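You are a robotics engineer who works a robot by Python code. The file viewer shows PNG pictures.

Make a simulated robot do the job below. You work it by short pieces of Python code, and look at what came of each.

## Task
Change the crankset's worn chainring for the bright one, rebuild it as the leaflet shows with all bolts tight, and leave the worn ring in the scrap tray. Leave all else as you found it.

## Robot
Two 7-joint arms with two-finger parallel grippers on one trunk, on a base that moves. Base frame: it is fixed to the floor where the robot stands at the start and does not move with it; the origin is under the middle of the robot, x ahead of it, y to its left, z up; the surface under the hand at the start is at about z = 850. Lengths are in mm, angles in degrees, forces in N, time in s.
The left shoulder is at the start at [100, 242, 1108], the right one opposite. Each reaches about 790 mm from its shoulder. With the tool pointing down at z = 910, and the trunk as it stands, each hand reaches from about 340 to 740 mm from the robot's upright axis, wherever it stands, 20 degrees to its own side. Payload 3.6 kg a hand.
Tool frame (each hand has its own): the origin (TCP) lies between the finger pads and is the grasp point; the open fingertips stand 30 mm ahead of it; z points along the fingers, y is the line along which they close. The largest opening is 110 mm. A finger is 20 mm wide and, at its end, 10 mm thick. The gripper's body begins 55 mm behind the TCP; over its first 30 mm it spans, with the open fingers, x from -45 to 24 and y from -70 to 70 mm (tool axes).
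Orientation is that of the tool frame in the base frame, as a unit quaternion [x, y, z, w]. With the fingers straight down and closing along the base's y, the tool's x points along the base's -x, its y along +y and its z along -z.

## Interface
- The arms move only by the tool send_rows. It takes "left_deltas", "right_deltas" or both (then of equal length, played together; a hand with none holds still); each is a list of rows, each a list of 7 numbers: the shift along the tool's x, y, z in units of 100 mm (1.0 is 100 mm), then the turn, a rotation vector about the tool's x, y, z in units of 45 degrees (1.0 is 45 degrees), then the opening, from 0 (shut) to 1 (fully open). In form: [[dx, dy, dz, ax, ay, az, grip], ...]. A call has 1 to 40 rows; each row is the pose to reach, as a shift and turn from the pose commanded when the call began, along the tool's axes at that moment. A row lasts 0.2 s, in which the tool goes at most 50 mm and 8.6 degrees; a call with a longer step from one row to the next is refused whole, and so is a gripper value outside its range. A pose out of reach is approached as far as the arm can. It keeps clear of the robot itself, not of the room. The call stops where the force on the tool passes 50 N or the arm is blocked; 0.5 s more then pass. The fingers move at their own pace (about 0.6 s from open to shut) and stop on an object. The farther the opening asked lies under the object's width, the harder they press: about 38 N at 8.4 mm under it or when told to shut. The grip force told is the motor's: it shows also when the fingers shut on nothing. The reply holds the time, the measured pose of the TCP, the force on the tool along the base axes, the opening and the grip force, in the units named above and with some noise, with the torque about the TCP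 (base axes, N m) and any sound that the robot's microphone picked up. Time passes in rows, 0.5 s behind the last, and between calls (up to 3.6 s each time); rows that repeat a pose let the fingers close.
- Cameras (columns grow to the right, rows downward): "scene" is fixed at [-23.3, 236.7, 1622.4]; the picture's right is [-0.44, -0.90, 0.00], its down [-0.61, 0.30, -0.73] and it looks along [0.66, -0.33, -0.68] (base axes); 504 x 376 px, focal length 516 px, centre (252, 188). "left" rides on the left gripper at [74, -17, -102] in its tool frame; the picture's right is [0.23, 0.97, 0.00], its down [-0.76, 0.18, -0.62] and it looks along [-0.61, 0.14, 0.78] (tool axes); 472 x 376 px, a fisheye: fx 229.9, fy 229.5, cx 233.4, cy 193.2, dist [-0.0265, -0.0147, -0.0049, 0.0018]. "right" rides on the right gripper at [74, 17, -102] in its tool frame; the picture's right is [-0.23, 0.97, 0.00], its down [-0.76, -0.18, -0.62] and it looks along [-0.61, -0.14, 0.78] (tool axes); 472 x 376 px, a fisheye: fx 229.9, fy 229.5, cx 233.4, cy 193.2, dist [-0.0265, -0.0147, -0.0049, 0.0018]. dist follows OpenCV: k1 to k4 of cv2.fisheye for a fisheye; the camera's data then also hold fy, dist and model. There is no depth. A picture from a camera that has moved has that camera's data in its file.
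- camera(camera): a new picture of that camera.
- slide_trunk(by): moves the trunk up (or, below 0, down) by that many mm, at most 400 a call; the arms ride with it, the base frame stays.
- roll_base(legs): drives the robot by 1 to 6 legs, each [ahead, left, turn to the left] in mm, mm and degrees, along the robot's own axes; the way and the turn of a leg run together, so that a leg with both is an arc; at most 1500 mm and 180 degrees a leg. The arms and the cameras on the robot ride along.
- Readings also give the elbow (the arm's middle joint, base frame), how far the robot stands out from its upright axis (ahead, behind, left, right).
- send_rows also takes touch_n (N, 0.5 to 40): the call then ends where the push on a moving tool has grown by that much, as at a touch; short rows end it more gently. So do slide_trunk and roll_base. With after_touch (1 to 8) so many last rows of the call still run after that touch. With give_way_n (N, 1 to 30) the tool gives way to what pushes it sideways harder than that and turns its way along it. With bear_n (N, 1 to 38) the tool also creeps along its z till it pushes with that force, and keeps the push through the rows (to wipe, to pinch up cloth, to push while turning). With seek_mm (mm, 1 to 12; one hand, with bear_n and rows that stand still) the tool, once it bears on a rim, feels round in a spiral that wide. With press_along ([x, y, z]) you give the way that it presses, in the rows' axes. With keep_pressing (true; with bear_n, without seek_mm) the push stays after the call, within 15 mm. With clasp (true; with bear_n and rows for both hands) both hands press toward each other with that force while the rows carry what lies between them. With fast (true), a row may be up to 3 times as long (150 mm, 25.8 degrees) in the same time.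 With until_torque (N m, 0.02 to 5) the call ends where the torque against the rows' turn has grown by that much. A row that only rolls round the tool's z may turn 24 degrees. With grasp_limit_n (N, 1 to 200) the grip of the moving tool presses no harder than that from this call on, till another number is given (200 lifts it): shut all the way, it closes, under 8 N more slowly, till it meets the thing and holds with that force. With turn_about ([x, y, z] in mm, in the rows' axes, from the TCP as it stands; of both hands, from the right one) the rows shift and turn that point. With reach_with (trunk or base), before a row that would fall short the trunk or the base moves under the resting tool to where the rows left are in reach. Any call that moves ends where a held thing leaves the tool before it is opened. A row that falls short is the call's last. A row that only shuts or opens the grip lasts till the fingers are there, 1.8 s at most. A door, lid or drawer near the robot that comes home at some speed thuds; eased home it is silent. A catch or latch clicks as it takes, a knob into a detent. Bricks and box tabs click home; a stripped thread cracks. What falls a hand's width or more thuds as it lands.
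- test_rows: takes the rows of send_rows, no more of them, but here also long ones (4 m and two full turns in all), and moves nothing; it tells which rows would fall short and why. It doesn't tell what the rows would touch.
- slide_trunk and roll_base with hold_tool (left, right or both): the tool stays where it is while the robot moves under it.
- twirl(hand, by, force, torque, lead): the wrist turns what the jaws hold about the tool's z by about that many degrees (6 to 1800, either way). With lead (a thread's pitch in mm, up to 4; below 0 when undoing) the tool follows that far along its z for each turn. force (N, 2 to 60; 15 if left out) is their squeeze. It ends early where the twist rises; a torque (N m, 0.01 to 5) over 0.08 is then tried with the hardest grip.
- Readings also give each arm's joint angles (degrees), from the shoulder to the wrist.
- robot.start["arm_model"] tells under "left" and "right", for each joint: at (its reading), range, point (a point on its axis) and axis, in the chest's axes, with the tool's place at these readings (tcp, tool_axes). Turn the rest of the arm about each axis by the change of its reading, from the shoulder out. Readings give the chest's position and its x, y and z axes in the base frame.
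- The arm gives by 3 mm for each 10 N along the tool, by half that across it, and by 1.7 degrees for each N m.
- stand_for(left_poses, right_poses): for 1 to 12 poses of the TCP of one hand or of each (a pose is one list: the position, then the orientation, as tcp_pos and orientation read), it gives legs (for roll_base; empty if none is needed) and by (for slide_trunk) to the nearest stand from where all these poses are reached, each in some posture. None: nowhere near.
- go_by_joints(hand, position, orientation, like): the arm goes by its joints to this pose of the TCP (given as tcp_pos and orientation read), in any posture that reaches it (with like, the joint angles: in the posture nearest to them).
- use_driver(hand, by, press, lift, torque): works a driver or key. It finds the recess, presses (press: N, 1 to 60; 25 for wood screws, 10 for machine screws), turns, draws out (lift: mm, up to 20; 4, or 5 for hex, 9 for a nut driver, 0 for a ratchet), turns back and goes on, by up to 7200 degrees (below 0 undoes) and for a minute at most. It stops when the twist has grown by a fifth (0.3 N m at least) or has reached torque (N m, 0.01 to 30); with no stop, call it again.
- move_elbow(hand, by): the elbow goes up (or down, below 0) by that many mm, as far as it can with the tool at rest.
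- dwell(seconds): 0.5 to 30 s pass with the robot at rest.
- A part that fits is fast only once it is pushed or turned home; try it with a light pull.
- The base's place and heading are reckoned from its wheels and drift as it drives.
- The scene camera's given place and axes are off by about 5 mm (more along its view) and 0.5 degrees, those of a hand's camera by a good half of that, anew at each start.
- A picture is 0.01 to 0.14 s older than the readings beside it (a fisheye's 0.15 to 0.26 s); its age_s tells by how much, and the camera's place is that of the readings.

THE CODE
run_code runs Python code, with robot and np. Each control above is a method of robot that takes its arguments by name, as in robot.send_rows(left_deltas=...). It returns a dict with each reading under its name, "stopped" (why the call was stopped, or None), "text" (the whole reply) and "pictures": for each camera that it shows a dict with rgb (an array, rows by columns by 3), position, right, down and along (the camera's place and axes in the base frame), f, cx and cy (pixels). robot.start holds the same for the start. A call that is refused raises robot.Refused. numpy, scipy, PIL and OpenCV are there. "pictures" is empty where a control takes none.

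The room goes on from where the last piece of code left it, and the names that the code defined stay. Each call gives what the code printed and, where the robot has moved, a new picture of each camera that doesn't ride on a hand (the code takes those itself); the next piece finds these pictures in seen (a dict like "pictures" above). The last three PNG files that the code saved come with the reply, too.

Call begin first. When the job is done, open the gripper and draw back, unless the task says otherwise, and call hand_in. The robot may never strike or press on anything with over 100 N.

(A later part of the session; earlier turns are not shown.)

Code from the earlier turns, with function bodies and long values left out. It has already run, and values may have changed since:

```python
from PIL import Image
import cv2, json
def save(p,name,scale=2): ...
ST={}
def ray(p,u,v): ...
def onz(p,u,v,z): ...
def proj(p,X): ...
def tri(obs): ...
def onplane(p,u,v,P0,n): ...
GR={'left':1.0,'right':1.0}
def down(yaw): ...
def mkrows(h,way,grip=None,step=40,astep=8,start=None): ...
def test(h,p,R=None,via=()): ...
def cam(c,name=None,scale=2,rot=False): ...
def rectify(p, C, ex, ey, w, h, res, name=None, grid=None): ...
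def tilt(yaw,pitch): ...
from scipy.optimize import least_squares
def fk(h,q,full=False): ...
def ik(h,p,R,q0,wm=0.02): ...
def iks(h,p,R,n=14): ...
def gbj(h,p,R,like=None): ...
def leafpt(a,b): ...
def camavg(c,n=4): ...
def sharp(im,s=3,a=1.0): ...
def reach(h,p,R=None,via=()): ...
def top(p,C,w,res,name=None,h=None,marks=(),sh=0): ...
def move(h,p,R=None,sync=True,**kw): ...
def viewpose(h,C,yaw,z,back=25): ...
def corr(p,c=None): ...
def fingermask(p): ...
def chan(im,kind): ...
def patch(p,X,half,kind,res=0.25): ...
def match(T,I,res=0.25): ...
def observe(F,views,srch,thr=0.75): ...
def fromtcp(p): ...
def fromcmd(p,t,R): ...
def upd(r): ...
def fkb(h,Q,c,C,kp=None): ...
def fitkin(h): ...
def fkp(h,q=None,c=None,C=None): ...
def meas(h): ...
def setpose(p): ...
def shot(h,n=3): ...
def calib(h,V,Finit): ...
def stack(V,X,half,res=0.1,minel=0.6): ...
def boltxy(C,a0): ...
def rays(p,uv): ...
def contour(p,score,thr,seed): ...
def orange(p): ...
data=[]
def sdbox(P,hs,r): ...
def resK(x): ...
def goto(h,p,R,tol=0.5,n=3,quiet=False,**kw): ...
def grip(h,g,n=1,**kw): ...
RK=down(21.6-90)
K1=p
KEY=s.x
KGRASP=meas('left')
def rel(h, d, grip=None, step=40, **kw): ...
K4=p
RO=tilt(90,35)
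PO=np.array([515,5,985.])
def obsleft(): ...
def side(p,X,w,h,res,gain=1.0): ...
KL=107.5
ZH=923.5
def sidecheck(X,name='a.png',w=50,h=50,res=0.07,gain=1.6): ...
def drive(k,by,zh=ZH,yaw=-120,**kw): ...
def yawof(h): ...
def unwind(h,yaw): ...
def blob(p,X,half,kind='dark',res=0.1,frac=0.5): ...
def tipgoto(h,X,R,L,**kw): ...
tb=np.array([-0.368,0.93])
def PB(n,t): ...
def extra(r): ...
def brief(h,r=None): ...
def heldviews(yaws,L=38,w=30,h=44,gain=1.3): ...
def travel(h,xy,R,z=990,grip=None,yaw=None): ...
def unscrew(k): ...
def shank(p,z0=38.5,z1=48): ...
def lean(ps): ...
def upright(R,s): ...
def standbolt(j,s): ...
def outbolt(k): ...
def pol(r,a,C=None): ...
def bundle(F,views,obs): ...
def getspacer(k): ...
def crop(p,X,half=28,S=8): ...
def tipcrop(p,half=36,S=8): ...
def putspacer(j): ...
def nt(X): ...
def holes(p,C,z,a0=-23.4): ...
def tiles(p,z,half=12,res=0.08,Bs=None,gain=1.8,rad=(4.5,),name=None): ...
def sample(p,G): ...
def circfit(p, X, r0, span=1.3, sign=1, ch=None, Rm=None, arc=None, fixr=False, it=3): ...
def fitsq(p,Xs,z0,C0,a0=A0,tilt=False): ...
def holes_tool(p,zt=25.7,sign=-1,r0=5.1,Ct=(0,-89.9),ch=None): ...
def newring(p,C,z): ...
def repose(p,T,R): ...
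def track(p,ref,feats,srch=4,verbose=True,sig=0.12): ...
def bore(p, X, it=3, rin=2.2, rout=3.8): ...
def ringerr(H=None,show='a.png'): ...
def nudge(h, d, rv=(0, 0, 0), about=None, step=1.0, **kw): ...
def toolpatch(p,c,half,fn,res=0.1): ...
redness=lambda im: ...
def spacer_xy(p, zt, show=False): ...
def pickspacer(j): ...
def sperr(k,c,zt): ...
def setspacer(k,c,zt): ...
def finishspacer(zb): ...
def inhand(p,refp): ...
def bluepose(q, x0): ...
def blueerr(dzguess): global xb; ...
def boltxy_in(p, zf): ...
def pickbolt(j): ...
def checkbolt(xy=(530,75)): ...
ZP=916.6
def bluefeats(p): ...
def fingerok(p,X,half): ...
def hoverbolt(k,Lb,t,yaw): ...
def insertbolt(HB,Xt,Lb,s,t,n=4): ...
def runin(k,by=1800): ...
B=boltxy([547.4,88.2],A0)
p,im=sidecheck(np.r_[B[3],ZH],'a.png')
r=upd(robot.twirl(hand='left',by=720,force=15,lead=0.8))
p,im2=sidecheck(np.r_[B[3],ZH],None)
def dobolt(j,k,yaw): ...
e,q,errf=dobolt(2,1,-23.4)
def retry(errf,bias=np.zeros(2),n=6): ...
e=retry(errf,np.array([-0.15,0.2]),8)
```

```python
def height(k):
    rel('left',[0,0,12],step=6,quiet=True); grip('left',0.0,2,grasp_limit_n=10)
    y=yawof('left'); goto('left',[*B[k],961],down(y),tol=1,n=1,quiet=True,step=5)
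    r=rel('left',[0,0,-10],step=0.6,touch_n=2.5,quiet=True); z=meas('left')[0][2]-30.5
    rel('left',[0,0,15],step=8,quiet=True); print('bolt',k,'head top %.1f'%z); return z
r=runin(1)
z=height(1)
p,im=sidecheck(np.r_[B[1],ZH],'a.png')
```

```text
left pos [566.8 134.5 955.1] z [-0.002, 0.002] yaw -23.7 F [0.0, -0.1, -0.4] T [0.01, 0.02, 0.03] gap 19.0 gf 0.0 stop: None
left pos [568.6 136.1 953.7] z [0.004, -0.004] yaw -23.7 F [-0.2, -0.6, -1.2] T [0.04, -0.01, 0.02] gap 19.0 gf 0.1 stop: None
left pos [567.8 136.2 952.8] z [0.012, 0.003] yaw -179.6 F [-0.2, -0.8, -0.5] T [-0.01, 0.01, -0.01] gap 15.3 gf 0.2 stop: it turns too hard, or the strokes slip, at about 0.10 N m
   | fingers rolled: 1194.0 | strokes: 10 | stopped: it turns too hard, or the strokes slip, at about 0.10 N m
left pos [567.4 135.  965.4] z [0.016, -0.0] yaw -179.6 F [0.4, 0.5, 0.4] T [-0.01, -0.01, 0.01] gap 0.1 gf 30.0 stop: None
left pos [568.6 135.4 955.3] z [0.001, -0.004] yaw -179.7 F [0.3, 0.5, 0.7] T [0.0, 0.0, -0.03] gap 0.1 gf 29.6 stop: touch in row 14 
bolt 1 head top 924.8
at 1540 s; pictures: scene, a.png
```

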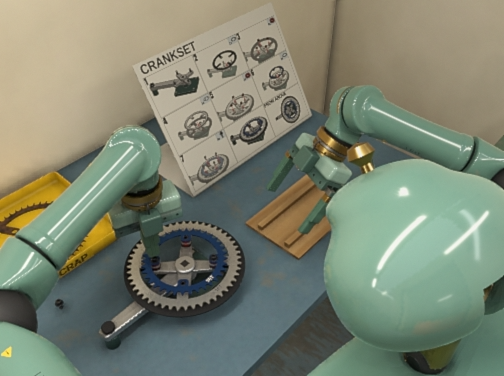

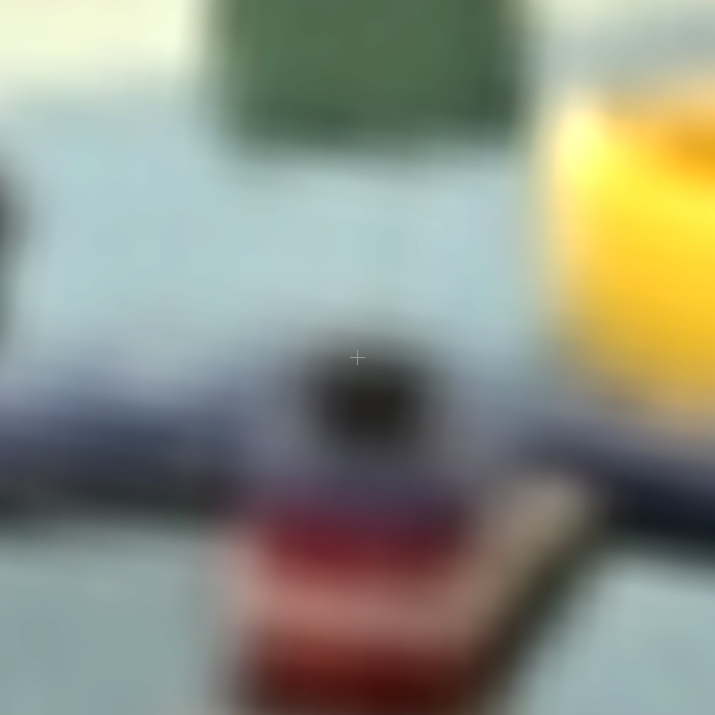

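```python
def dobolt(j,k,yaw):
    Lb=pickbolt(j); print('tip length',Lb)
    s,t=checkbolt()
    assert np.degrees(np.abs(s)).max()<4.5
    HB,Xh,Xb=hoverbolt(k,Lb,t,yaw)
    assert np.linalg.norm(Xh[:2]-Xb[:2])<1.3
    Xt=np.r_[0.25*Xh[:2]+0.75*Xb[:2],ZP]
    e,q,errf=insertbolt(HB,Xt,Lb,s,t,n=3)
    if e[2]>-9: e=retry(errf,n=7)
    return e,errf
e,errf=dobolt(1,0,-113.4); print(e)
```

```text
bolt in tool [ 0.02 -1.   42.  ] 7.34 0.13
   bolt in tool [-0.31 -0.71 32.55] 7.24 0.12
   bolt in tool [ 0.22 -0.46 33.54] 7.37 0.07
   bolt in tool [ 0.14  0.53 32.63] 7.47 0.09
   bolt in tool [ 0.74  0.02 31.88] 7.24 0.12
left pos [590.6 309.2 900.1] z [-0.001, -0.005] yaw -68.5 F [0.3, 0.8, 1.3] T [0.02, 0.01, -0.03] gap 8.2 gf 15.1 stop: None
left pos [590.6 309.2 900.1] z [-0.001, -0.005] yaw -68.5 F [-0.8, -0.7, 1.5] T [-0.03, -0.02, 0.04] gap 8.2 gf 15.6 stop: None
tip length 50.00485240171872
ex in tool [ 1.    0.06 -0.  ]
ex in tool [-0.06  1.   -0.  ]
ex in tool [-1.   -0.06  0.  ]
lean deg [ 1.41 -0.1  -0.41] offset [-0.37 -0.04  1.11]
hole [-0.04 -0.43] 5.02 0.1 bore [-0.47 -0.2 ] 2.58
   tip err [ 1.38  1.1  14.84]
   tip err [0.52 0.24 1.14]
   tip err [ 0.55 -0.26  2.97]
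   tip err [0.33 0.19 2.22]
left pos [594.3  67.3 955.2] z [0.002, -0.007] yaw -113.2 F [0.9, 0.2, -0.2] T [0.01, 0.0, -0.01] gap 8.2 gf 15.3 stop: touch in row 29 
   tip err [ -0.05  -0.18 -11.95]
[ -0.05  -0.18 -11.95]
at 1584 s; pictures: scene, a.png
```

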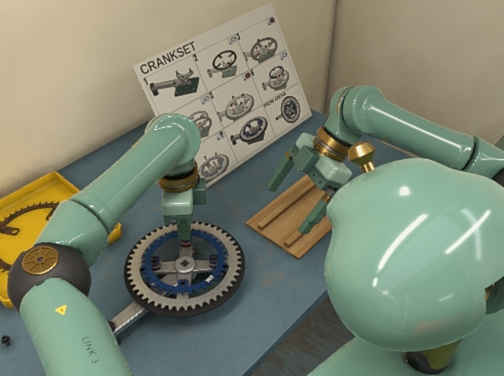

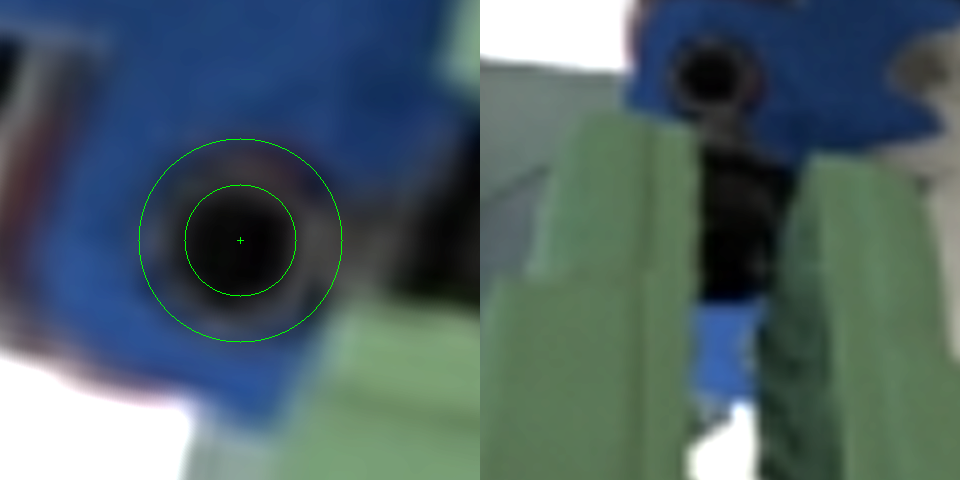

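```python
r=runin(0); z=height(0)
p,im=sidecheck(np.r_[B[0],ZH],'b.png')
e,errf=dobolt(3,2,-113.4); print(e)
```

```text
left pos [594.7  67.1 955.3] z [0.002, -0.008] yaw -113.3 F [0.3, 0.6, 0.0] T [-0.02, -0.01, -0.03] gap 19.1 gf 0.1 stop: None
left pos [595.3  67.3 952.8] z [0.004, 0.002] yaw -113.3 F [0.4, -0.1, -0.4] T [0.04, -0.02, 0.03] gap 19.1 gf 0.0 stop: None
left pos [594.4  67.1 952.2] z [-0.001, 0.007] yaw -275.1 F [-0.5, 0.1, 0.2] T [0.01, -0.01, 0.0] gap 15.8 gf 0.0 stop: None
   | fingers rolled: 1240.0 | strokes: 8
left pos [594.6  67.5 963.7] z [-0.006, 0.008] yaw -275.0 F [0.1, -0.2, 0.0] T [0.01, -0.02, 0.02] gap 0.1 gf 26.1 stop: None
left pos [594.2  67.5 955.7] z [0.005, 0.001] yaw -275.0 F [-0.9, -0.7, 0.8] T [-0.01, 0.01, 0.0] gap 0.1 gf 26.6 stop: touch in row 15 
bolt 0 head top 925.2
   bolt in tool [ 2.   -0.76 42.53] 7.19 0.12
   bolt in tool [-0.05  0.27 32.4 ] 7.29 0.14
left pos [556.5 402.2 899. ] z [0.001, 0.001] yaw -68.6 F [0.8, 0.0, 1.2] T [-0.02, -0.02, 0.0] gap 9.1 gf 19.2 stop: None
left pos [556.  401.9 898.4] z [-0.001, 0.0] yaw -68.7 F [0.4, -0.7, 0.9] T [-0.01, -0.07, -0.01] gap 8.7 gf 38.4 stop: None
tip length 48.30425334482163
ex in tool [1.   0.05 0.  ]
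ex in tool [-0.05  1.   -0.  ]
ex in tool [-1.   -0.05 -0.  ]
lean deg [0.31 0.76 0.26] offset [0.92 0.34 0.68]
hole [ 1.06 -0.15] 5.02 0.11 bore [ 0.61 -0.12] 2.43
   tip err [-0.76  0.22 15.72]
   tip err [-0.24 -0.13  2.54]
left pos [499.8 108.4 953. ] z [-0.001, -0.006] yaw -113.4 F [-0.7, -1.6, -0.8] T [0.01, -0.06, 0.01] gap 8.7 gf 38.6 stop: touch in row 32 
   tip err [  0.5   -0.05 -11.64]
[  0.5   -0.05 -11.64]
at 1699 s; pictures: scene, b.png, a.png
```

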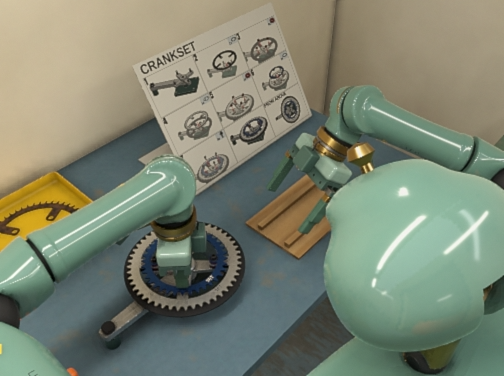

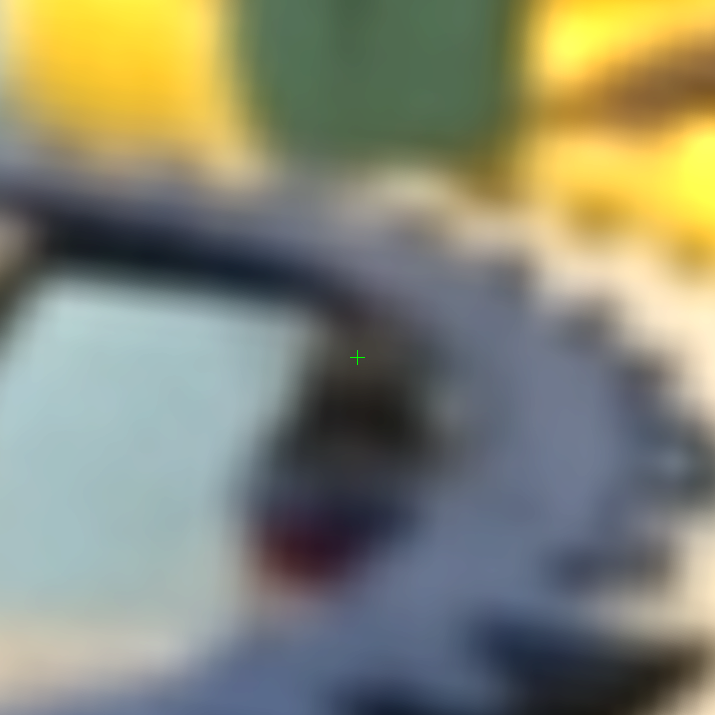

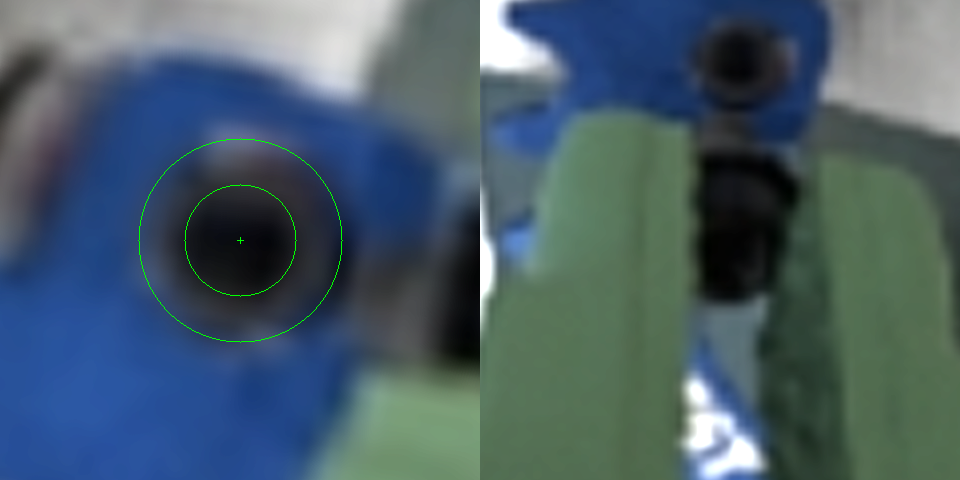

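```python
r=runin(2); z=height(2)
travel('left',[440,230],down(-120),z=1030,yaw=-120,grip=0.4)
goto('left',[370.6,340.9,1015],RK,quiet=True,via=[(np.array([370.6,340.9,1035.]),RK)])
p=shot('left'); save(p,'a.png',2)
q=corr(p); c=contour(p,orange(p),8,proj(q,KEY[:3]))[::6]
dat0=data; data=[(q['position'],rays(q,c))]
s_=least_squares(lambda y:resK(np.r_[y[0],y[1],KEY[2],y[2],KEY[4:]]),[KEY[0],KEY[1],KEY[3]],loss='soft_l1'); print('now',s_.x)
q=corr(K1); c=contour(K1,orange(K1),8,proj(q,KEY[:3]))[::6]; data=[(q['position'],rays(q,c))]
s0=least_squares(lambda y:resK(np.r_[y[0],y[1],KEY[2],y[2],KEY[4:]]),[KEY[0],KEY[1],KEY[3]],loss='soft_l1'); print('first',s0.x,KGRASP[0])
```

```text
left pos [499.6 107.9 952.5] z [-0.002, -0.007] yaw -113.3 F [1.0, -0.3, -0.1] T [0.04, -0.02, 0.01] gap 19.0 gf 0.1 stop: None
left pos [500.6 109.  954.8] z [0.005, -0.001] yaw -113.4 F [0.3, -0.4, 0.5] T [0.01, 0.0, 0.0] gap 19.0 gf 0.0 stop: None
left pos [500.3 110.1 957.5] z [0.018, 0.0] yaw -292.7 F [0.2, 0.1, 1.1] T [0.0, -0.01, -0.01] gap 0.0 gf 29.9 stop: the arm was blocked (forearm on something outside); the commanded pose is now the measured one
   | the left forearm leant on something, up to 39 N | hardest press of base, trunk or arm so far: 36 N | stops so far: 1 | stopped: the arm was blocked (forearm on something outside); the commanded pose is now the measured one | fingers rolled: 133.0 | strokes: 2
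left pos [500.1 111.4 969.8] z [0.015, -0.001] yaw -292.7 F [0.3, 0.1, -0.3] T [0.02, -0.01, -0.02] gap 0.3 gf 22.5 stop: None
   | hardest press of base, trunk or arm so far: 36 N | stops so far: 1
left pos [499.9 109.2 957.3] z [0.001, -0.005] yaw -292.6 F [0.0, -0.1, 0.6] T [0.02, 0.02, -0.01] gap 0.3 gf 21.9 stop: touch in row 8 (
   | hardest press of base, trunk or arm so far: 36 N | stops so far: 1
bolt 2 head top 926.8
now [371.03 341.23  21.69]
first [372.61 342.84  21.81] [371.94 340.68 964.87]
at 1726 s; hardest press of base, trunk or arm so far: 36 N; pictures: scene, a.png
```

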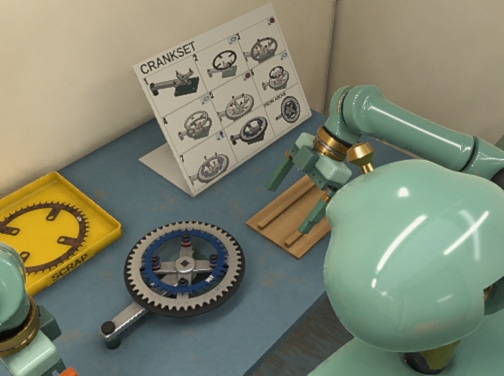

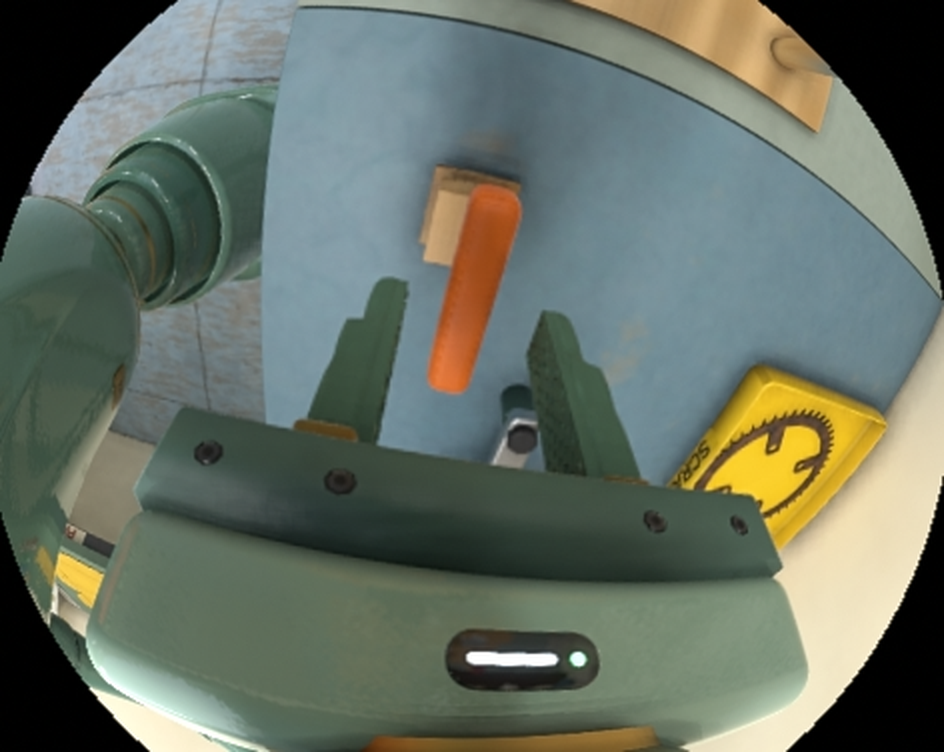

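```python
print({k:v for k,v in r.items() if k in('left_joint angles','left_elbow','right_elbow','chest position','stands out')})
qq=np.array(r['left_joint angles']); pts=fk('left',qq,True)[2]
for i,x in enumerate(pts): print(i+1,x)
H=np.array([371,341,972.]); a,b=pts[3],pts[5]
for nm,(a,b) in (('forearm',(pts[3],pts[5])),('upper',(pts[1],pts[3]))):
    for sgn in(-1,0,1):
        Hh=H+sgn*40*np.r_[tb,0]; u=np.clip((Hh-a)@(b-a)/((b-a)@(b-a)),0,1); print(nm,sgn,np.linalg.norm(a+u*(b-a)-Hh),u)
print(ST['left_joint angles'],ST['left_elbow'])
top(corr(K1),[371,341,896],110,0.2,'a.png'); a=top(corr(K1),[371,341,896],110,0.2); b=top(corr(p),[371,341,896],110,0.2); Image.fromarray(np.hstack([a,b])).save('a.png')
```

```text
{'left_joint angles': [83.6, 24.8, -59.5, 102.3, 139.2, -152.0, -159.7], 'left_elbow': [378.8, 350.6, 1036.4], 'right_elbow': [342.1, -425.8, 1051.2], 'stands out': [605.0, 270.0, 421.0, 506.0], 'chest position': [77.4, -0.7, 1117.9]}
1 [  96.09  173.8  1114.22]
2 [  96.09  241.8  1114.21]
3 [ 176.54  281.12 1086.79]
4 [ 378.97  349.91 1033.49]
5 [ 435.3   278.3  1065.89]
6 [ 496.17  111.12 1147.78]
7 [ 497.15  111.13 1092.79]
forearm -1 75.36989496519645 0.05697029279754949
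forearm 0 62.63890294610018 0.0
forearm 1 71.38371185240923 0.0
upper -1 77.15352750687505 1.0
upper 0 62.63890294610018 1.0
upper 1 71.38371185240923 1.0
[146.9, 79.0, -118.6, 130.2, 146.6, -119.0, 22.4] [166.3, 542.3, 1163.9]
at 1726 s; hardest press of base, trunk or arm so far: 36 N; pictures: a.png
```

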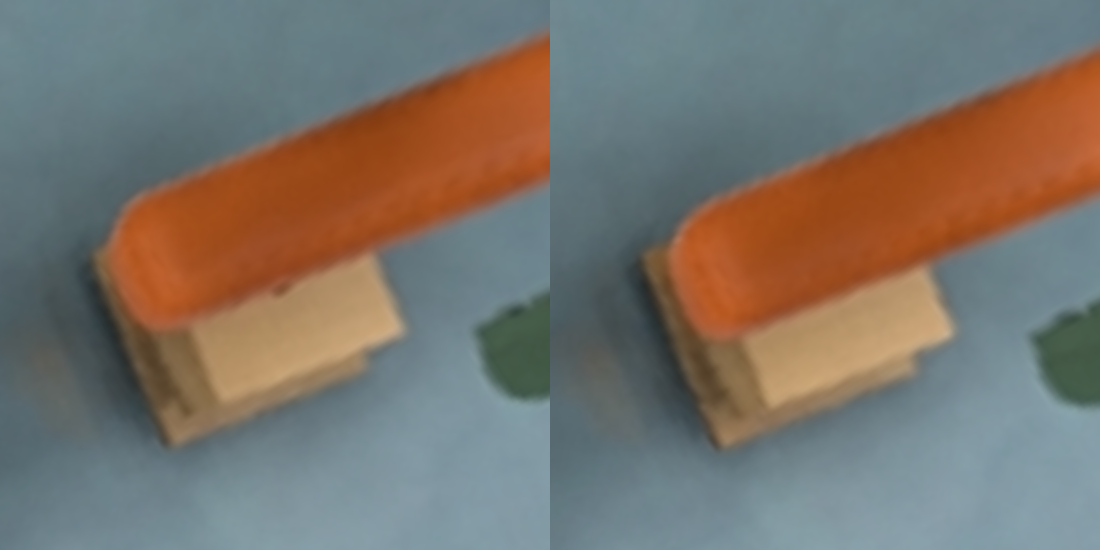

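```python
goto('left',[370.4,340.7,965],RK,step=15,tol=0.6,touch_n=5)
grip('left',0.2); grip('left',0,2,grasp_limit_n=5); grip('left',0,3,grasp_limit_n=200)
KGRASP2=meas('left')
rel('left',[0,0,20],step=4,touch_n=8); rel('left',[0,0,90],step=15,quiet=True)
move('right',PO+[0,-25,0],RO,quiet=True)
goto('left',[B[2][0],B[2][1],1065],down(-68.4),tol=1.5,n=1)
KT2=[obsleft()]
for yw in(-158.4,-248.4):
    move('left',[B[2][0],B[2][1],1065],down(yw),quiet=True); KT2.append(obsleft()); print(ST['left_elbow'])
move('left',[B[2][0],B[2][1],1065],down(-120),quiet=True)
ims=[]
for p in KT2:
    T,R=p['L']; X=T+R.apply([0,0,100]); im,ex=side(p,X,24,50,0.1,1.5); cv2.line(im,(120,0),(120,500),(0,255,0),1); cv2.line(im,(0,250),(240,250),(0,255,0),1); ims.append(im)
Image.fromarray(np.hstack(ims)).save('a.png')
o=[shank(p,85,104) for p in KT2]; A=np.array([[e[0],e[1],1] for e,a,b in o]); print('offset at 95',np.linalg.solve(A,[b for e,a,b in o]),'lean',np.degrees(np.linalg.solve(A,[a for e,a,b in o])))
brief('left'); print(ST['left_elbow'])
```

```text
left pos [369.6 341.6 965.4] z [0.005, -0.001] yaw -68.0 F [-0.7, -0.1, -0.5] T [0.03, 0.03, 0.0] gap 43.6 gf 0.1 stop: None
left pos [369.8 341.1 965.5] z [0.002, -0.002] yaw -67.9 F [-0.2, -0.3, -0.5] T [0.01, 0.02, -0.02] gap 22.6 gf 0.0 stop: None
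   | hardest press of base, trunk or arm so far: 36 N | stops so far: 1
left pos [369.5 341.6 965.1] z [0.005, -0.005] yaw -67.8 F [1.0, -0.1, 0.1] T [-0.04, 0.0, 0.01] gap 17.8 gf 4.0 stop: None
   | hardest press of base, trunk or arm so far: 36 N | stops so far: 1
left pos [369.6 340.2 965.1] z [0.004, -0.002] yaw -67.9 F [-0.7, -0.1, 0.2] T [0.05, 0.04, 0.01] gap 17.0 gf 38.1 stop: None
   | hardest press of base, trunk or arm so far: 36 N | stops so far: 1
left pos [370.  341.8 985.3] z [0.004, -0.004] yaw -67.9 F [-0.2, -0.1, -0.5] T [0.02, -0.04, -0.01] gap 16.9 gf 37.8 stop: None
   | hardest press of base, trunk or arm so far: 36 N | stops so far: 1
left pos [ 499.8  109.4 1064.9] z [-0.003, 0.004] yaw -68.9 F [-0.1, 0.1, 0.4] T [0.03, 0.0, -0.02] gap 16.9 gf 38.2 stop: None
[375.6, 363.2, 1190.8]
[384.9, 357.4, 1164.5]
offset at 95 [-0.03  0.86  0.35] lean [-0.19  0.07 -0.83]
left pos [ 499.   108.6 1064.7] z [-0.001, -0.002] yaw -120.3 F [1.1, 0.6, -0.3] T [0.05, 0.01, 0.01] gap 16.9 gf 37.8 stop: None
[354.6, 357.8, 1260.6]
at 1751 s; hardest press of base, trunk or arm so far: 36 N; pictures: scene, a.png
```

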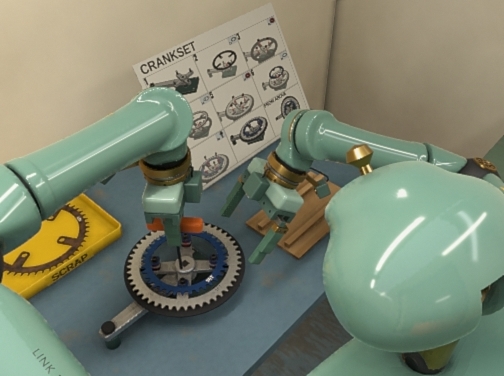

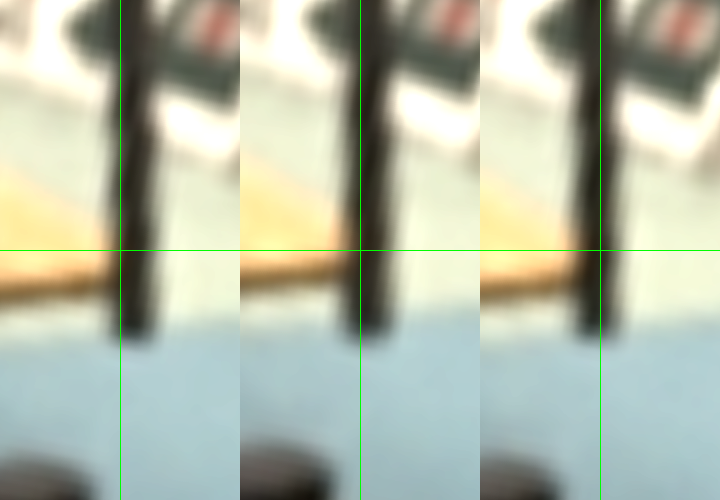

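```python
def extra(r):
    skip=('clock','left_','right_','trunk travel','robot x','stands out','chest ','left joints allow','right joints allow','stopped in row','hardest press of base, trunk or arm so far: 36 N','stops so far: 1')
    t=[l for l in r['text'].split('\n') if not l.startswith(skip) and l.strip()]
    if t: print('   |',' | '.join(t))
def tighten(k,by,zh=924.3,yaw=-100,**kw):
    unwind('left',yaw); R=down(yaw); off=R.apply([0,0.6,0])
    goto('left',[B[k][0]-off[0],B[k][1]-off[1],zh+18+KL],R,tol=1.5,quiet=True,n=1)
    goto('left',[B[k][0]-off[0],B[k][1]-off[1],zh+5.5+KL],R,step=15,tol=0.8,quiet=True)
    r=upd(robot.use_driver(hand='left',by=by,press=10,lift=5,**kw)); brief('left',r); extra(r); print('clock',r['clock'],'elbow',r['left_elbow'])
    rel('left',[0,0,14],step=4,quiet=True)
    return r
r=tighten(2,1500,zh=927)
p,im=sidecheck(np.r_[B[2],ZH],'a.png')
```

```text
left pos [ 499.4  109.1 1035.8] z [0.003, -0.006] yaw -275.2 F [0.2, -0.6, 0.3] T [0.0, -0.03, 0.0] gap 16.9 gf 37.8 stop: None
   | turned: 936.0
clock 1820.0 elbow [390.3, 345.0, 1092.1]
at 1822 s; hardest press of base, trunk or arm so far: 36 N; pictures: scene, a.png
```

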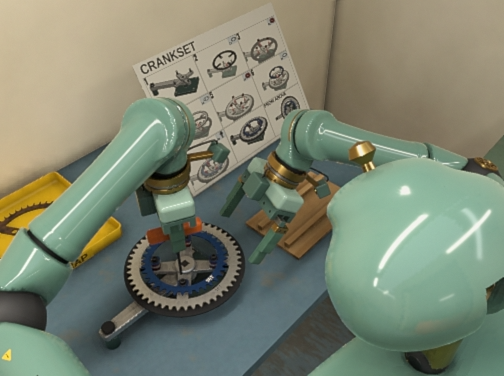

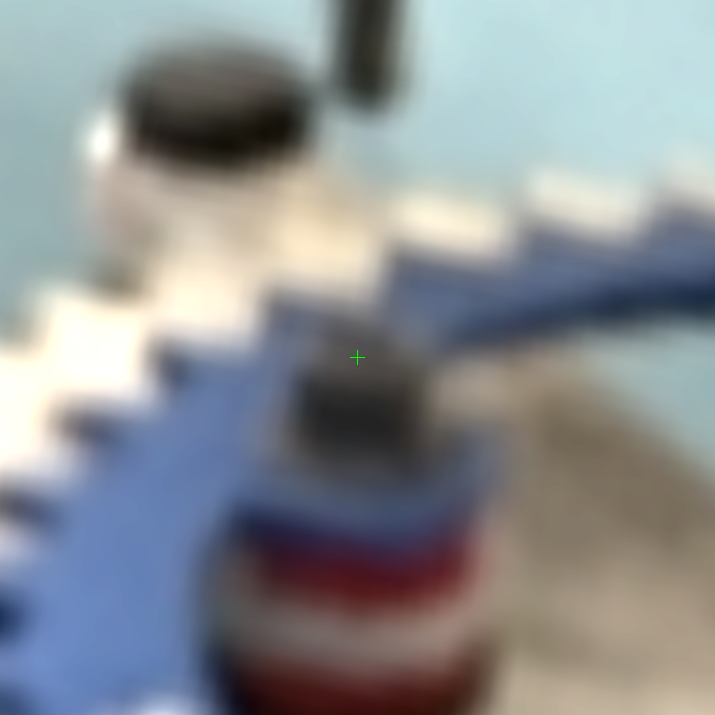

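```python
r=tighten(2,900,zh=925)
p,im=sidecheck(np.r_[B[2],ZH],'a.png')
```

```text
left pos [ 499.8  109.6 1028. ] z [0.004, -0.007] yaw -263.7 F [-1.5, -0.9, 0.8] T [0.04, 0.04, 0.05] gap 16.9 gf 38.2 stop: the twist has grown
   | turned: 320.0 | stopped: the twist has grown
clock 1862.1 elbow [388.2, 351.6, 1102.8]
at 1864 s; hardest press of base, trunk or arm so far: 36 N; pictures: scene, a.png
```

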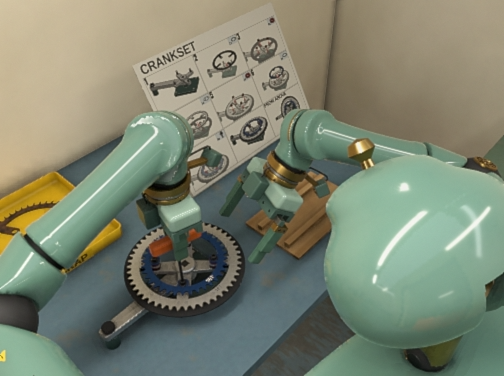

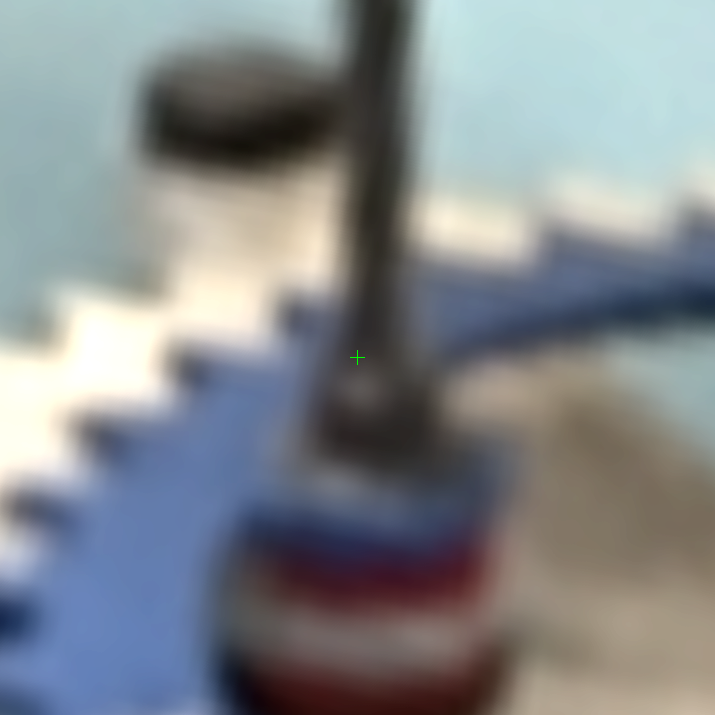

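```python
r=upd(robot.dwell(seconds=1.0)); brief('left'); print(r['text'][-400:])
p=shot('left'); save(p,'a.png',2); pr=shot('right'); save(pr,'b.png',2.5)
Image.fromarray(np.hstack([tipcrop(K4,70,4),tipcrop(p,70,4)])).save('c.png')
```

```text
left pos [ 501.2  108.9 1028.6] z [-0.004, -0.011] yaw -263.6 F [-0.8, -2.1, -31.9] T [-0.16, 0.05, 0.1] gap 16.9 gf 38.6 stop: None
ngles: [86.3, 28.4, -64.8, 98.8, 119.6, -91.4, 3.2]
right_elbow: [373.1, -366.7, 1054.2]
trunk travel left (down, up): [-238.0, 525.0]
robot x, y, heading: [-2.0, -2.8, 0.2]
stands out: [588.0, 270.0, 428.0, 440.0]
chest position: [79.1, -0.6, 1123.8]
chest axes: [[0.9772, 0.0, -0.2123], [0.0, 1.0, -0.0002], [0.2123, 0.0002, 0.9772]]
hardest press of base, trunk or arm so far: 36 N
stops so far: 1
at 1866 s; hardest press of base, trunk or arm so far: 36 N; pictures: scene, a.png, b.png, c.png
```

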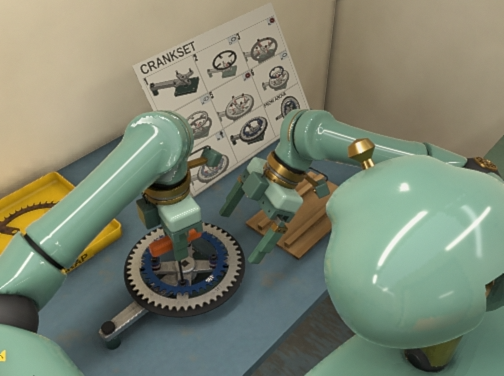

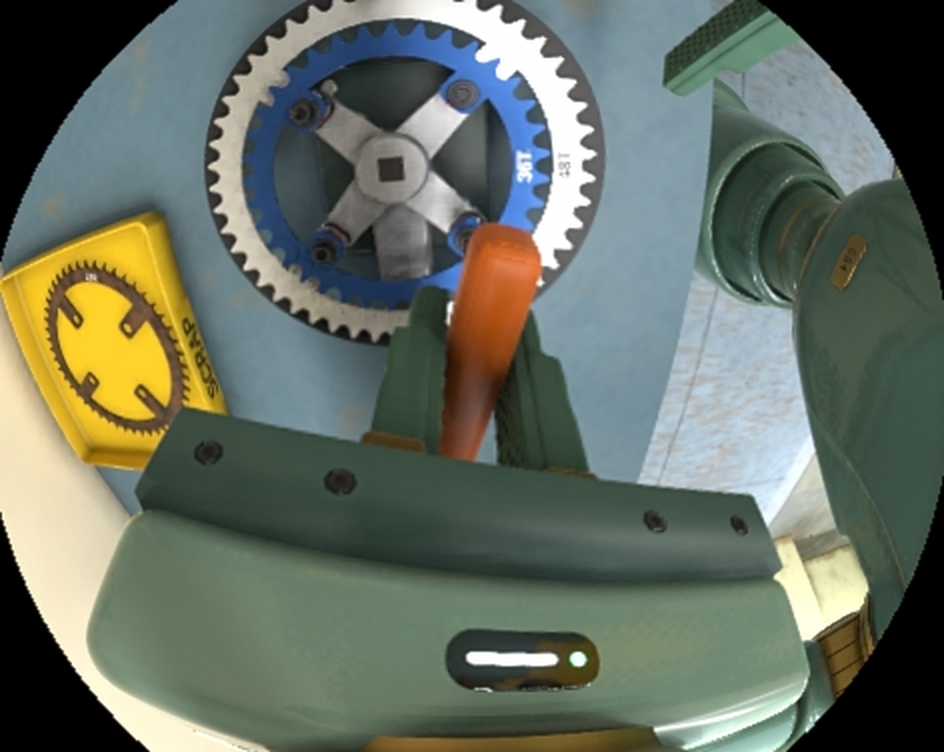

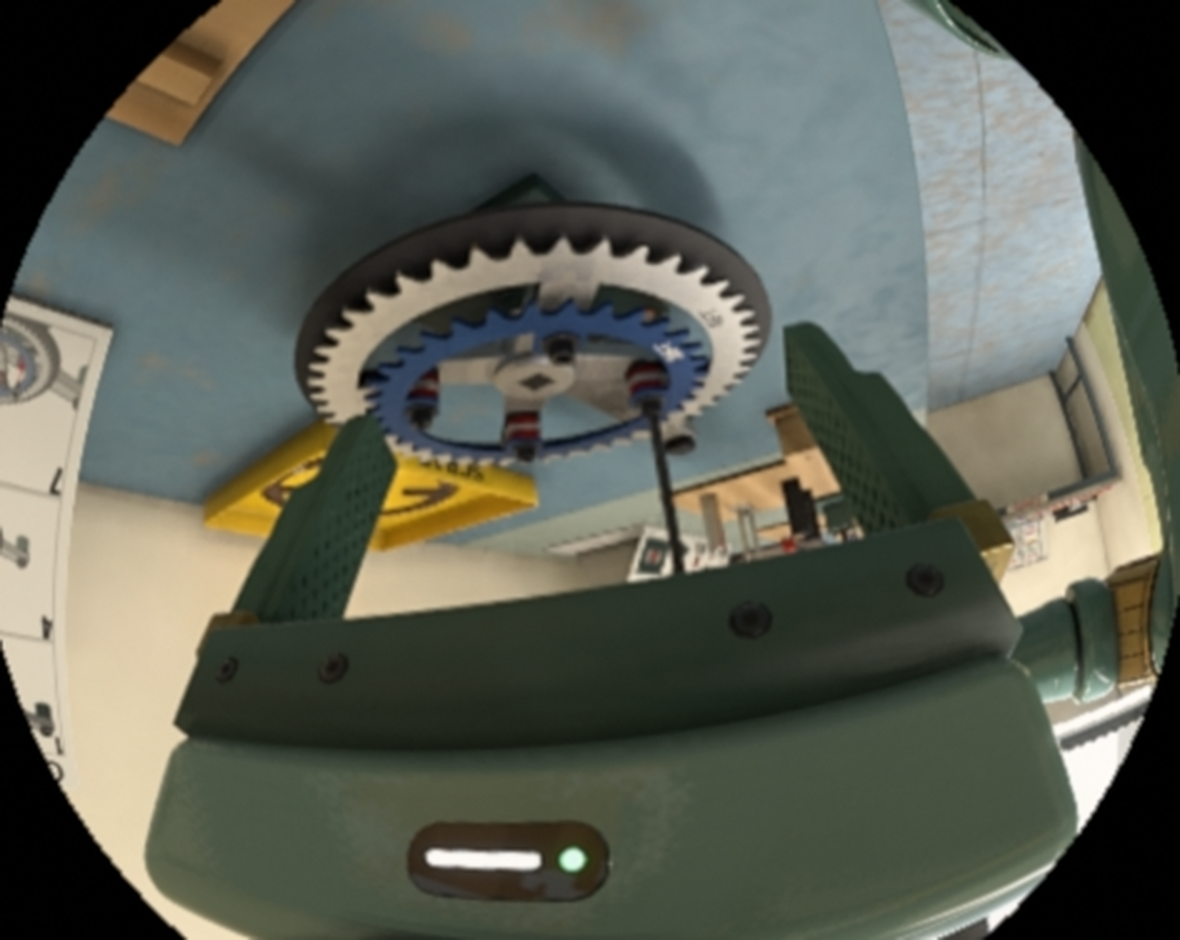

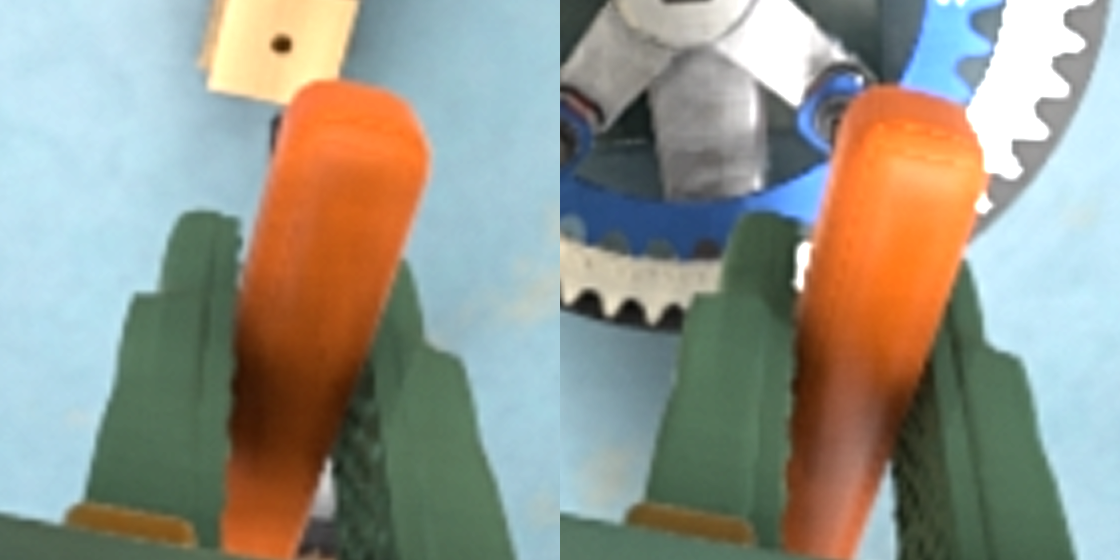

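```python
def ft(h='left',s=0.6):
    r=upd(robot.dwell(seconds=s)); return np.array(r[h+'_wrist_force']),np.array(r[h+'_torque'])
rel('left',[0,0,-10],step=2,hold=1); print(ft())
def turn(deg,step=0.5,**kw):
    # turn about the tool's z; positive = clockwise from above = tighten
    n=int(max(1,np.ceil(abs(deg)/step))); rows=[[0,0,0,0,0,deg*i/n/45,GR['left']] for i in range(1,n+1)]
    return upd(robot.send_rows(left_deltas=rows,**kw))
for i in range(3):
    turn(-1.0); F_,T_=ft(); print(round(yawof('left'),1),F_,T_,meas('left')[0])
    if T_[2]<0.02: break
```

```text
left pos [ 499.9  109.2 1028.3] z [-0.002, -0.011] yaw -263.7 F [-2.4, -0.2, -7.7] T [0.0, 0.24, 0.09] gap 16.9 gf 37.7 stop: None
(array([-3.3, -1. , -6.2]), array([-0.01,  0.22,  0.11]))
-263.0 [-0.5  0.4 -7.2] [0.03 0.17 0.09] [ 500.16  109.15 1028.96]
-262.0 [-1.9  0.  -9.9] [-0.02  0.19  0.02] [ 500.53  109.13 1028.77]
-260.7 [-2.7 -1.1 -5.5] [-0.11  0.21  0.04] [ 500.64  109.31 1029.88]
at 1872 s; hardest press of base, trunk or arm so far: 36 N; pictures: scene
```

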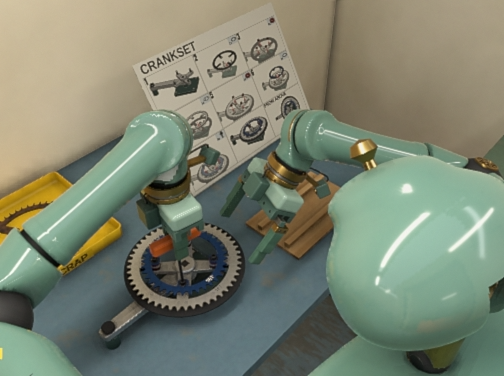

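```python
rel('left',[-0.9,-0.2,-6],step=1,hold=1); print(ft())
log=[]
for i in range(30):
    turn(1.5 if not log or log[-1][1]<0.15 else 1.0,step=0.75); F_,T_=ft(s=0.5); log.append((yawof('left'),T_[2])); print(round(yawof('left'),1),F_,T_,meas('left')[0],ST['left_finger_gap'])
    if T_[2]>0.6 or np.abs(F_[:2]).max()>8 or yawof('left')<-285: break
```

```text
left pos [ 499.2  108.8 1028.7] z [0.008, -0.009] yaw -260.8 F [0.0, -1.0, 5.3] T [-0.03, 0.0, 0.01] gap 16.9 gf 37.9 stop: None
(array([-0.1, -0.1,  4.4]), array([-0.09,  0.  ,  0.02]))
-262.3 [ 0.5 -0.4  4.7] [-0.03 -0.01  0.02] [ 499.67  109.04 1028.33] 16.9
-263.6 [ 0.8 -1.1  5.1] [-0.03  0.02  0.11] [ 499.21  109.14 1028.17] 16.9
-264.8 [ 0.2 -0.2  4.6] [-0.02  0.    0.14] [ 499.27  109.18 1028.7 ] 16.9
-266.5 [-0.1 -0.3  4.7] [-0.01 -0.01  0.18] [ 499.06  108.86 1028.04] 16.9
-267.3 [ 0.7 -0.6  4.6] [0.07 0.01 0.18] [ 499.84  108.87 1028.16] 16.9
-268.3 [ 0.9 -1.7  5.1] [0.03 0.03 0.2 ] [ 499.53  108.75 1028.4 ] 16.9
-269.2 [ 0.2 -1.1  5.4] [0.01 0.05 0.17] [ 499.34  108.71 1028.54] 16.9
-270.6 [ 0.3 -2.2  5.6] [-0.02  0.05  0.22] [ 499.17  108.88 1028.15] 16.9
-271.3 [ 0.7 -1.9  4.5] [-0.01  0.06  0.23] [ 499.2   108.99 1028.41] 16.9
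-272.5 [-0.7 -0.5  1.5] [-0.01 -0.01  0.23] [ 499.44  109.2  1028.42] 16.9
-273.3 [-0.2 -1.6  2.7] [0.02 0.04 0.23] [ 499.3   108.76 1028.69] 16.9
-274.7 [ 0.6 -1.3  5.7] [0.06 0.1  0.21] [ 499.32  109.2  1028.52] 16.9
-275.4 [ 0.2 -1.8  5.4] [0.07 0.08 0.22] [ 499.03  108.92 1028.39] 16.9
-276.6 [ 0.3 -2.   4.7] [0.07 0.08 0.2 ] [ 499.25  108.78 1028.12] 17.0
-277.4 [ 0.9 -1.1  2.9] [0.01 0.11 0.23] [ 499.36  109.03 1028.37] 17.0
-278.4 [ 0.6 -1.1  6. ] [0.   0.11 0.2 ] [ 499.21  108.39 1028.38] 17.0
-279.4 [ 2.  -1.7  6. ] [0.09 0.06 0.23] [ 499.54  108.33 1028.62] 17.0
-280.6 [ 2.7 -1.1  6. ] [0.03 0.02 0.18] [ 499.21  108.5  1028.75] 17.0
-281.6 [ 1.7 -1.8  6.6] [0.08 0.06 0.2 ] [ 499.2   108.   1028.36] 17.0
-282.3 [ 1.1 -2.   6.5] [0.06 0.07 0.19] [ 499.1   108.07 1028.71] 17.0
-283.7 [ 0.1 -1.   5.8] [0.1  0.09 0.16] [ 498.91  108.14 1028.59] 17.0
-284.6 [ 1.4 -0.6  5.7] [0.1  0.05 0.11] [ 499.02  108.05 1028.8 ] 17.0
-286.4 [ 2.  -0.2  5.4] [0.15 0.02 0.07] [ 499.22  108.32 1029.1 ] 17.0
at 1900 s; hardest press of base, trunk or arm so far: 36 N; pictures: scene
```

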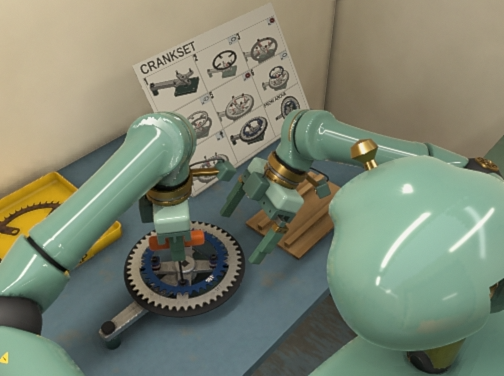

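```python
for i in range(14):
    r=turn(-2.0,step=1); extra(r); F_,T_=ft(s=0.5); print(round(yawof('left'),1),F_,T_,meas('left')[0],ST['left_finger_gap'])
    if T_[2]<-0.12 or yawof('left')>-260.5: break
```

```text
-284.3 [ 2.3 -1.4  6.2] [0.06 0.03 0.09] [ 499.21  108.07 1028.92] 17.0
-282.2 [1.4 1.8 6.4] [0.12 0.25 0.08] [ 499.07  108.09 1028.84] 16.9
-280.2 [ 1.7 -2.2  4.8] [0.1  0.08 0.15] [ 499.19  108.36 1028.37] 16.9
-278.2 [-2.2  1.5  5.2] [-0.01  0.34  0.17] [ 499.27  107.76 1028.78] 16.9
-276.0 [ 1.2 -1.1  5.5] [0.03 0.1  0.14] [ 499.48  108.94 1028.65] 16.9
-274.4 [ 0.3 -0.5  6.4] [0.04 0.09 0.18] [ 499.47  108.72 1028.89] 16.9
-272.3 [ 1.  -0.6  5.3] [0.03 0.   0.13] [ 498.96  108.22 1028.91] 16.9
-270.2 [ 1.1 -0.2  5. ] [-0.03  0.    0.01] [ 499.24  109.   1028.46] 16.9
-268.4 [-0.2 -0.9  5.3] [-0.07 -0.01  0.  ] [ 499.25  109.09 1028.31] 16.9
-266.7 [-1.2 -0.1  6. ] [0.02 0.13 0.03] [ 499.89  108.59 1028.46] 16.9
-264.5 [0.1 0.3 5.4] [0.02 0.07 0.01] [ 499.44  109.1  1028.77] 16.9
-262.6 [ 0.2 -1.1  5.9] [-0.05  0.02  0.  ] [ 499.51  109.09 1028.74] 16.9
-260.5 [ 0.4 -1.4  5.1] [-0.05 -0.07 -0.02] [ 499.33  109.   1028.86] 16.9
at 1916 s; hardest press of base, trunk or arm so far: 36 N; pictures: scene
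```

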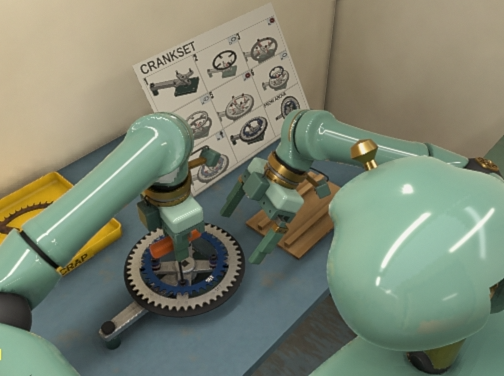

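```python
turn(4.0,step=1); print(yawof('left'),ft())
Tin=meas('left')[0]; yin=yawof('left')
r=rel('left',[0,0,10],step=1,touch_n=10); print(ft())
if not r['stopped']:
    Rn=down(yin+120); off=Rn.apply([0,0.6,0])
    goto('left',[B[2][0]-off[0],B[2][1]-off[1],1036],Rn,tol=0.6)
    p,im=sidecheck(np.r_[B[2],ZH],'a.png')
    r=rel('left',[0,0,-11],step=0.6,touch_n=5); print(ft())
```

```text
-264.4543008492668 (array([ 0.7, -1.4,  5.3]), array([-0.08, -0.07,  0.03]))
left pos [ 499.2  108.8 1036.2] z [0.008, -0.011] yaw -264.4 F [-0.3, 0.0, -1.4] T [-0.01, 0.03, 0.02] gap 16.9 gf 37.6 stop: None
(array([-0.4, -0.3, -0.5]), array([-0.04,  0.01, -0.01]))
left pos [ 498.5  109.8 1035.3] z [0.006, 0.0] yaw -144.5 F [0.0, 0.7, -0.6] T [0.02, 0.04, 0.01] gap 16.9 gf 37.7 stop: None
left pos [ 498.3  109.6 1032.1] z [-0.004, 0.004] yaw -144.4 F [-0.3, 0.3, 0.2] T [0.01, 0.02, -0.01] gap 16.9 gf 37.8 stop: touch in row 12 
(array([ 1.2, -0.2,  0. ]), array([ 0.  , -0.04, -0.01]))
at 1930 s; hardest press of base, trunk or arm so far: 36 N; pictures: scene, a.png
```

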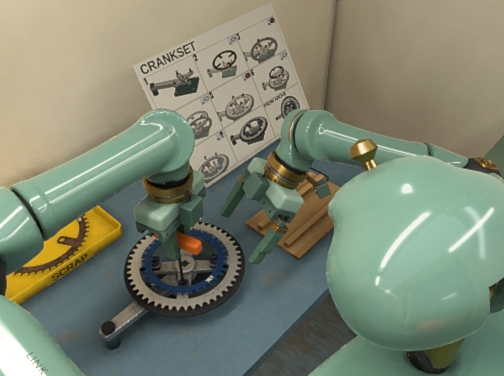

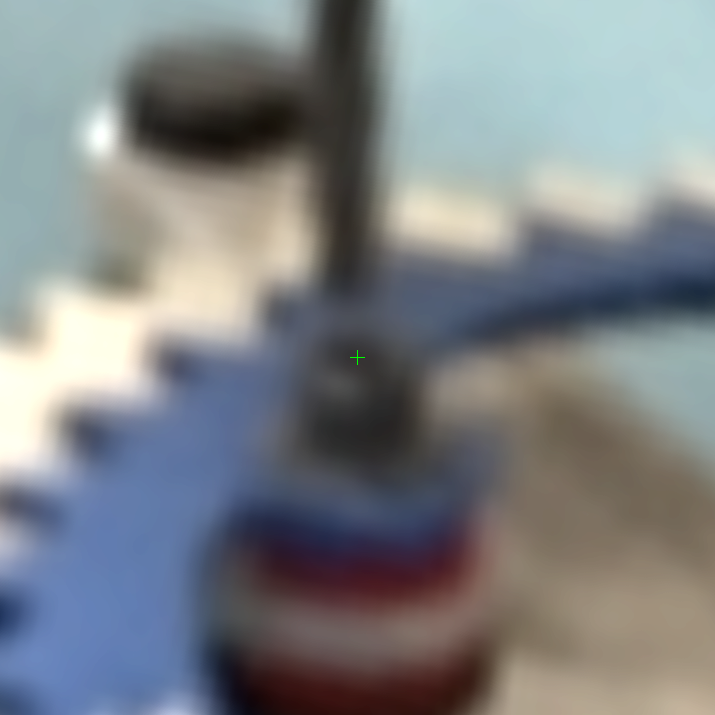

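```python
rel('left',[1.0,-0.6,1.0],quiet=True)
r=upd(robot.send_rows(left_deltas=[[0,0,0,0,0,0,0.0]]*10,bear_n=10,seek_mm=2)); brief('left',r); extra(r); print(ft())
```

```text
left pos [ 501.   108.8 1028.5] z [-0.011, -0.003] yaw -145.1 F [-3.4, 0.8, 5.8] T [0.03, 0.33, 0.02] gap 16.9 gf 38.0 stop: None
   | the left tool went since the first touch: [1.3, 0.1, -0.1]
(array([-2.5,  0.8,  6.8]), array([0.02, 0.33, 0.  ]))
at 1948 s; hardest press of base, trunk or arm so far: 36 N; pictures: scene
```

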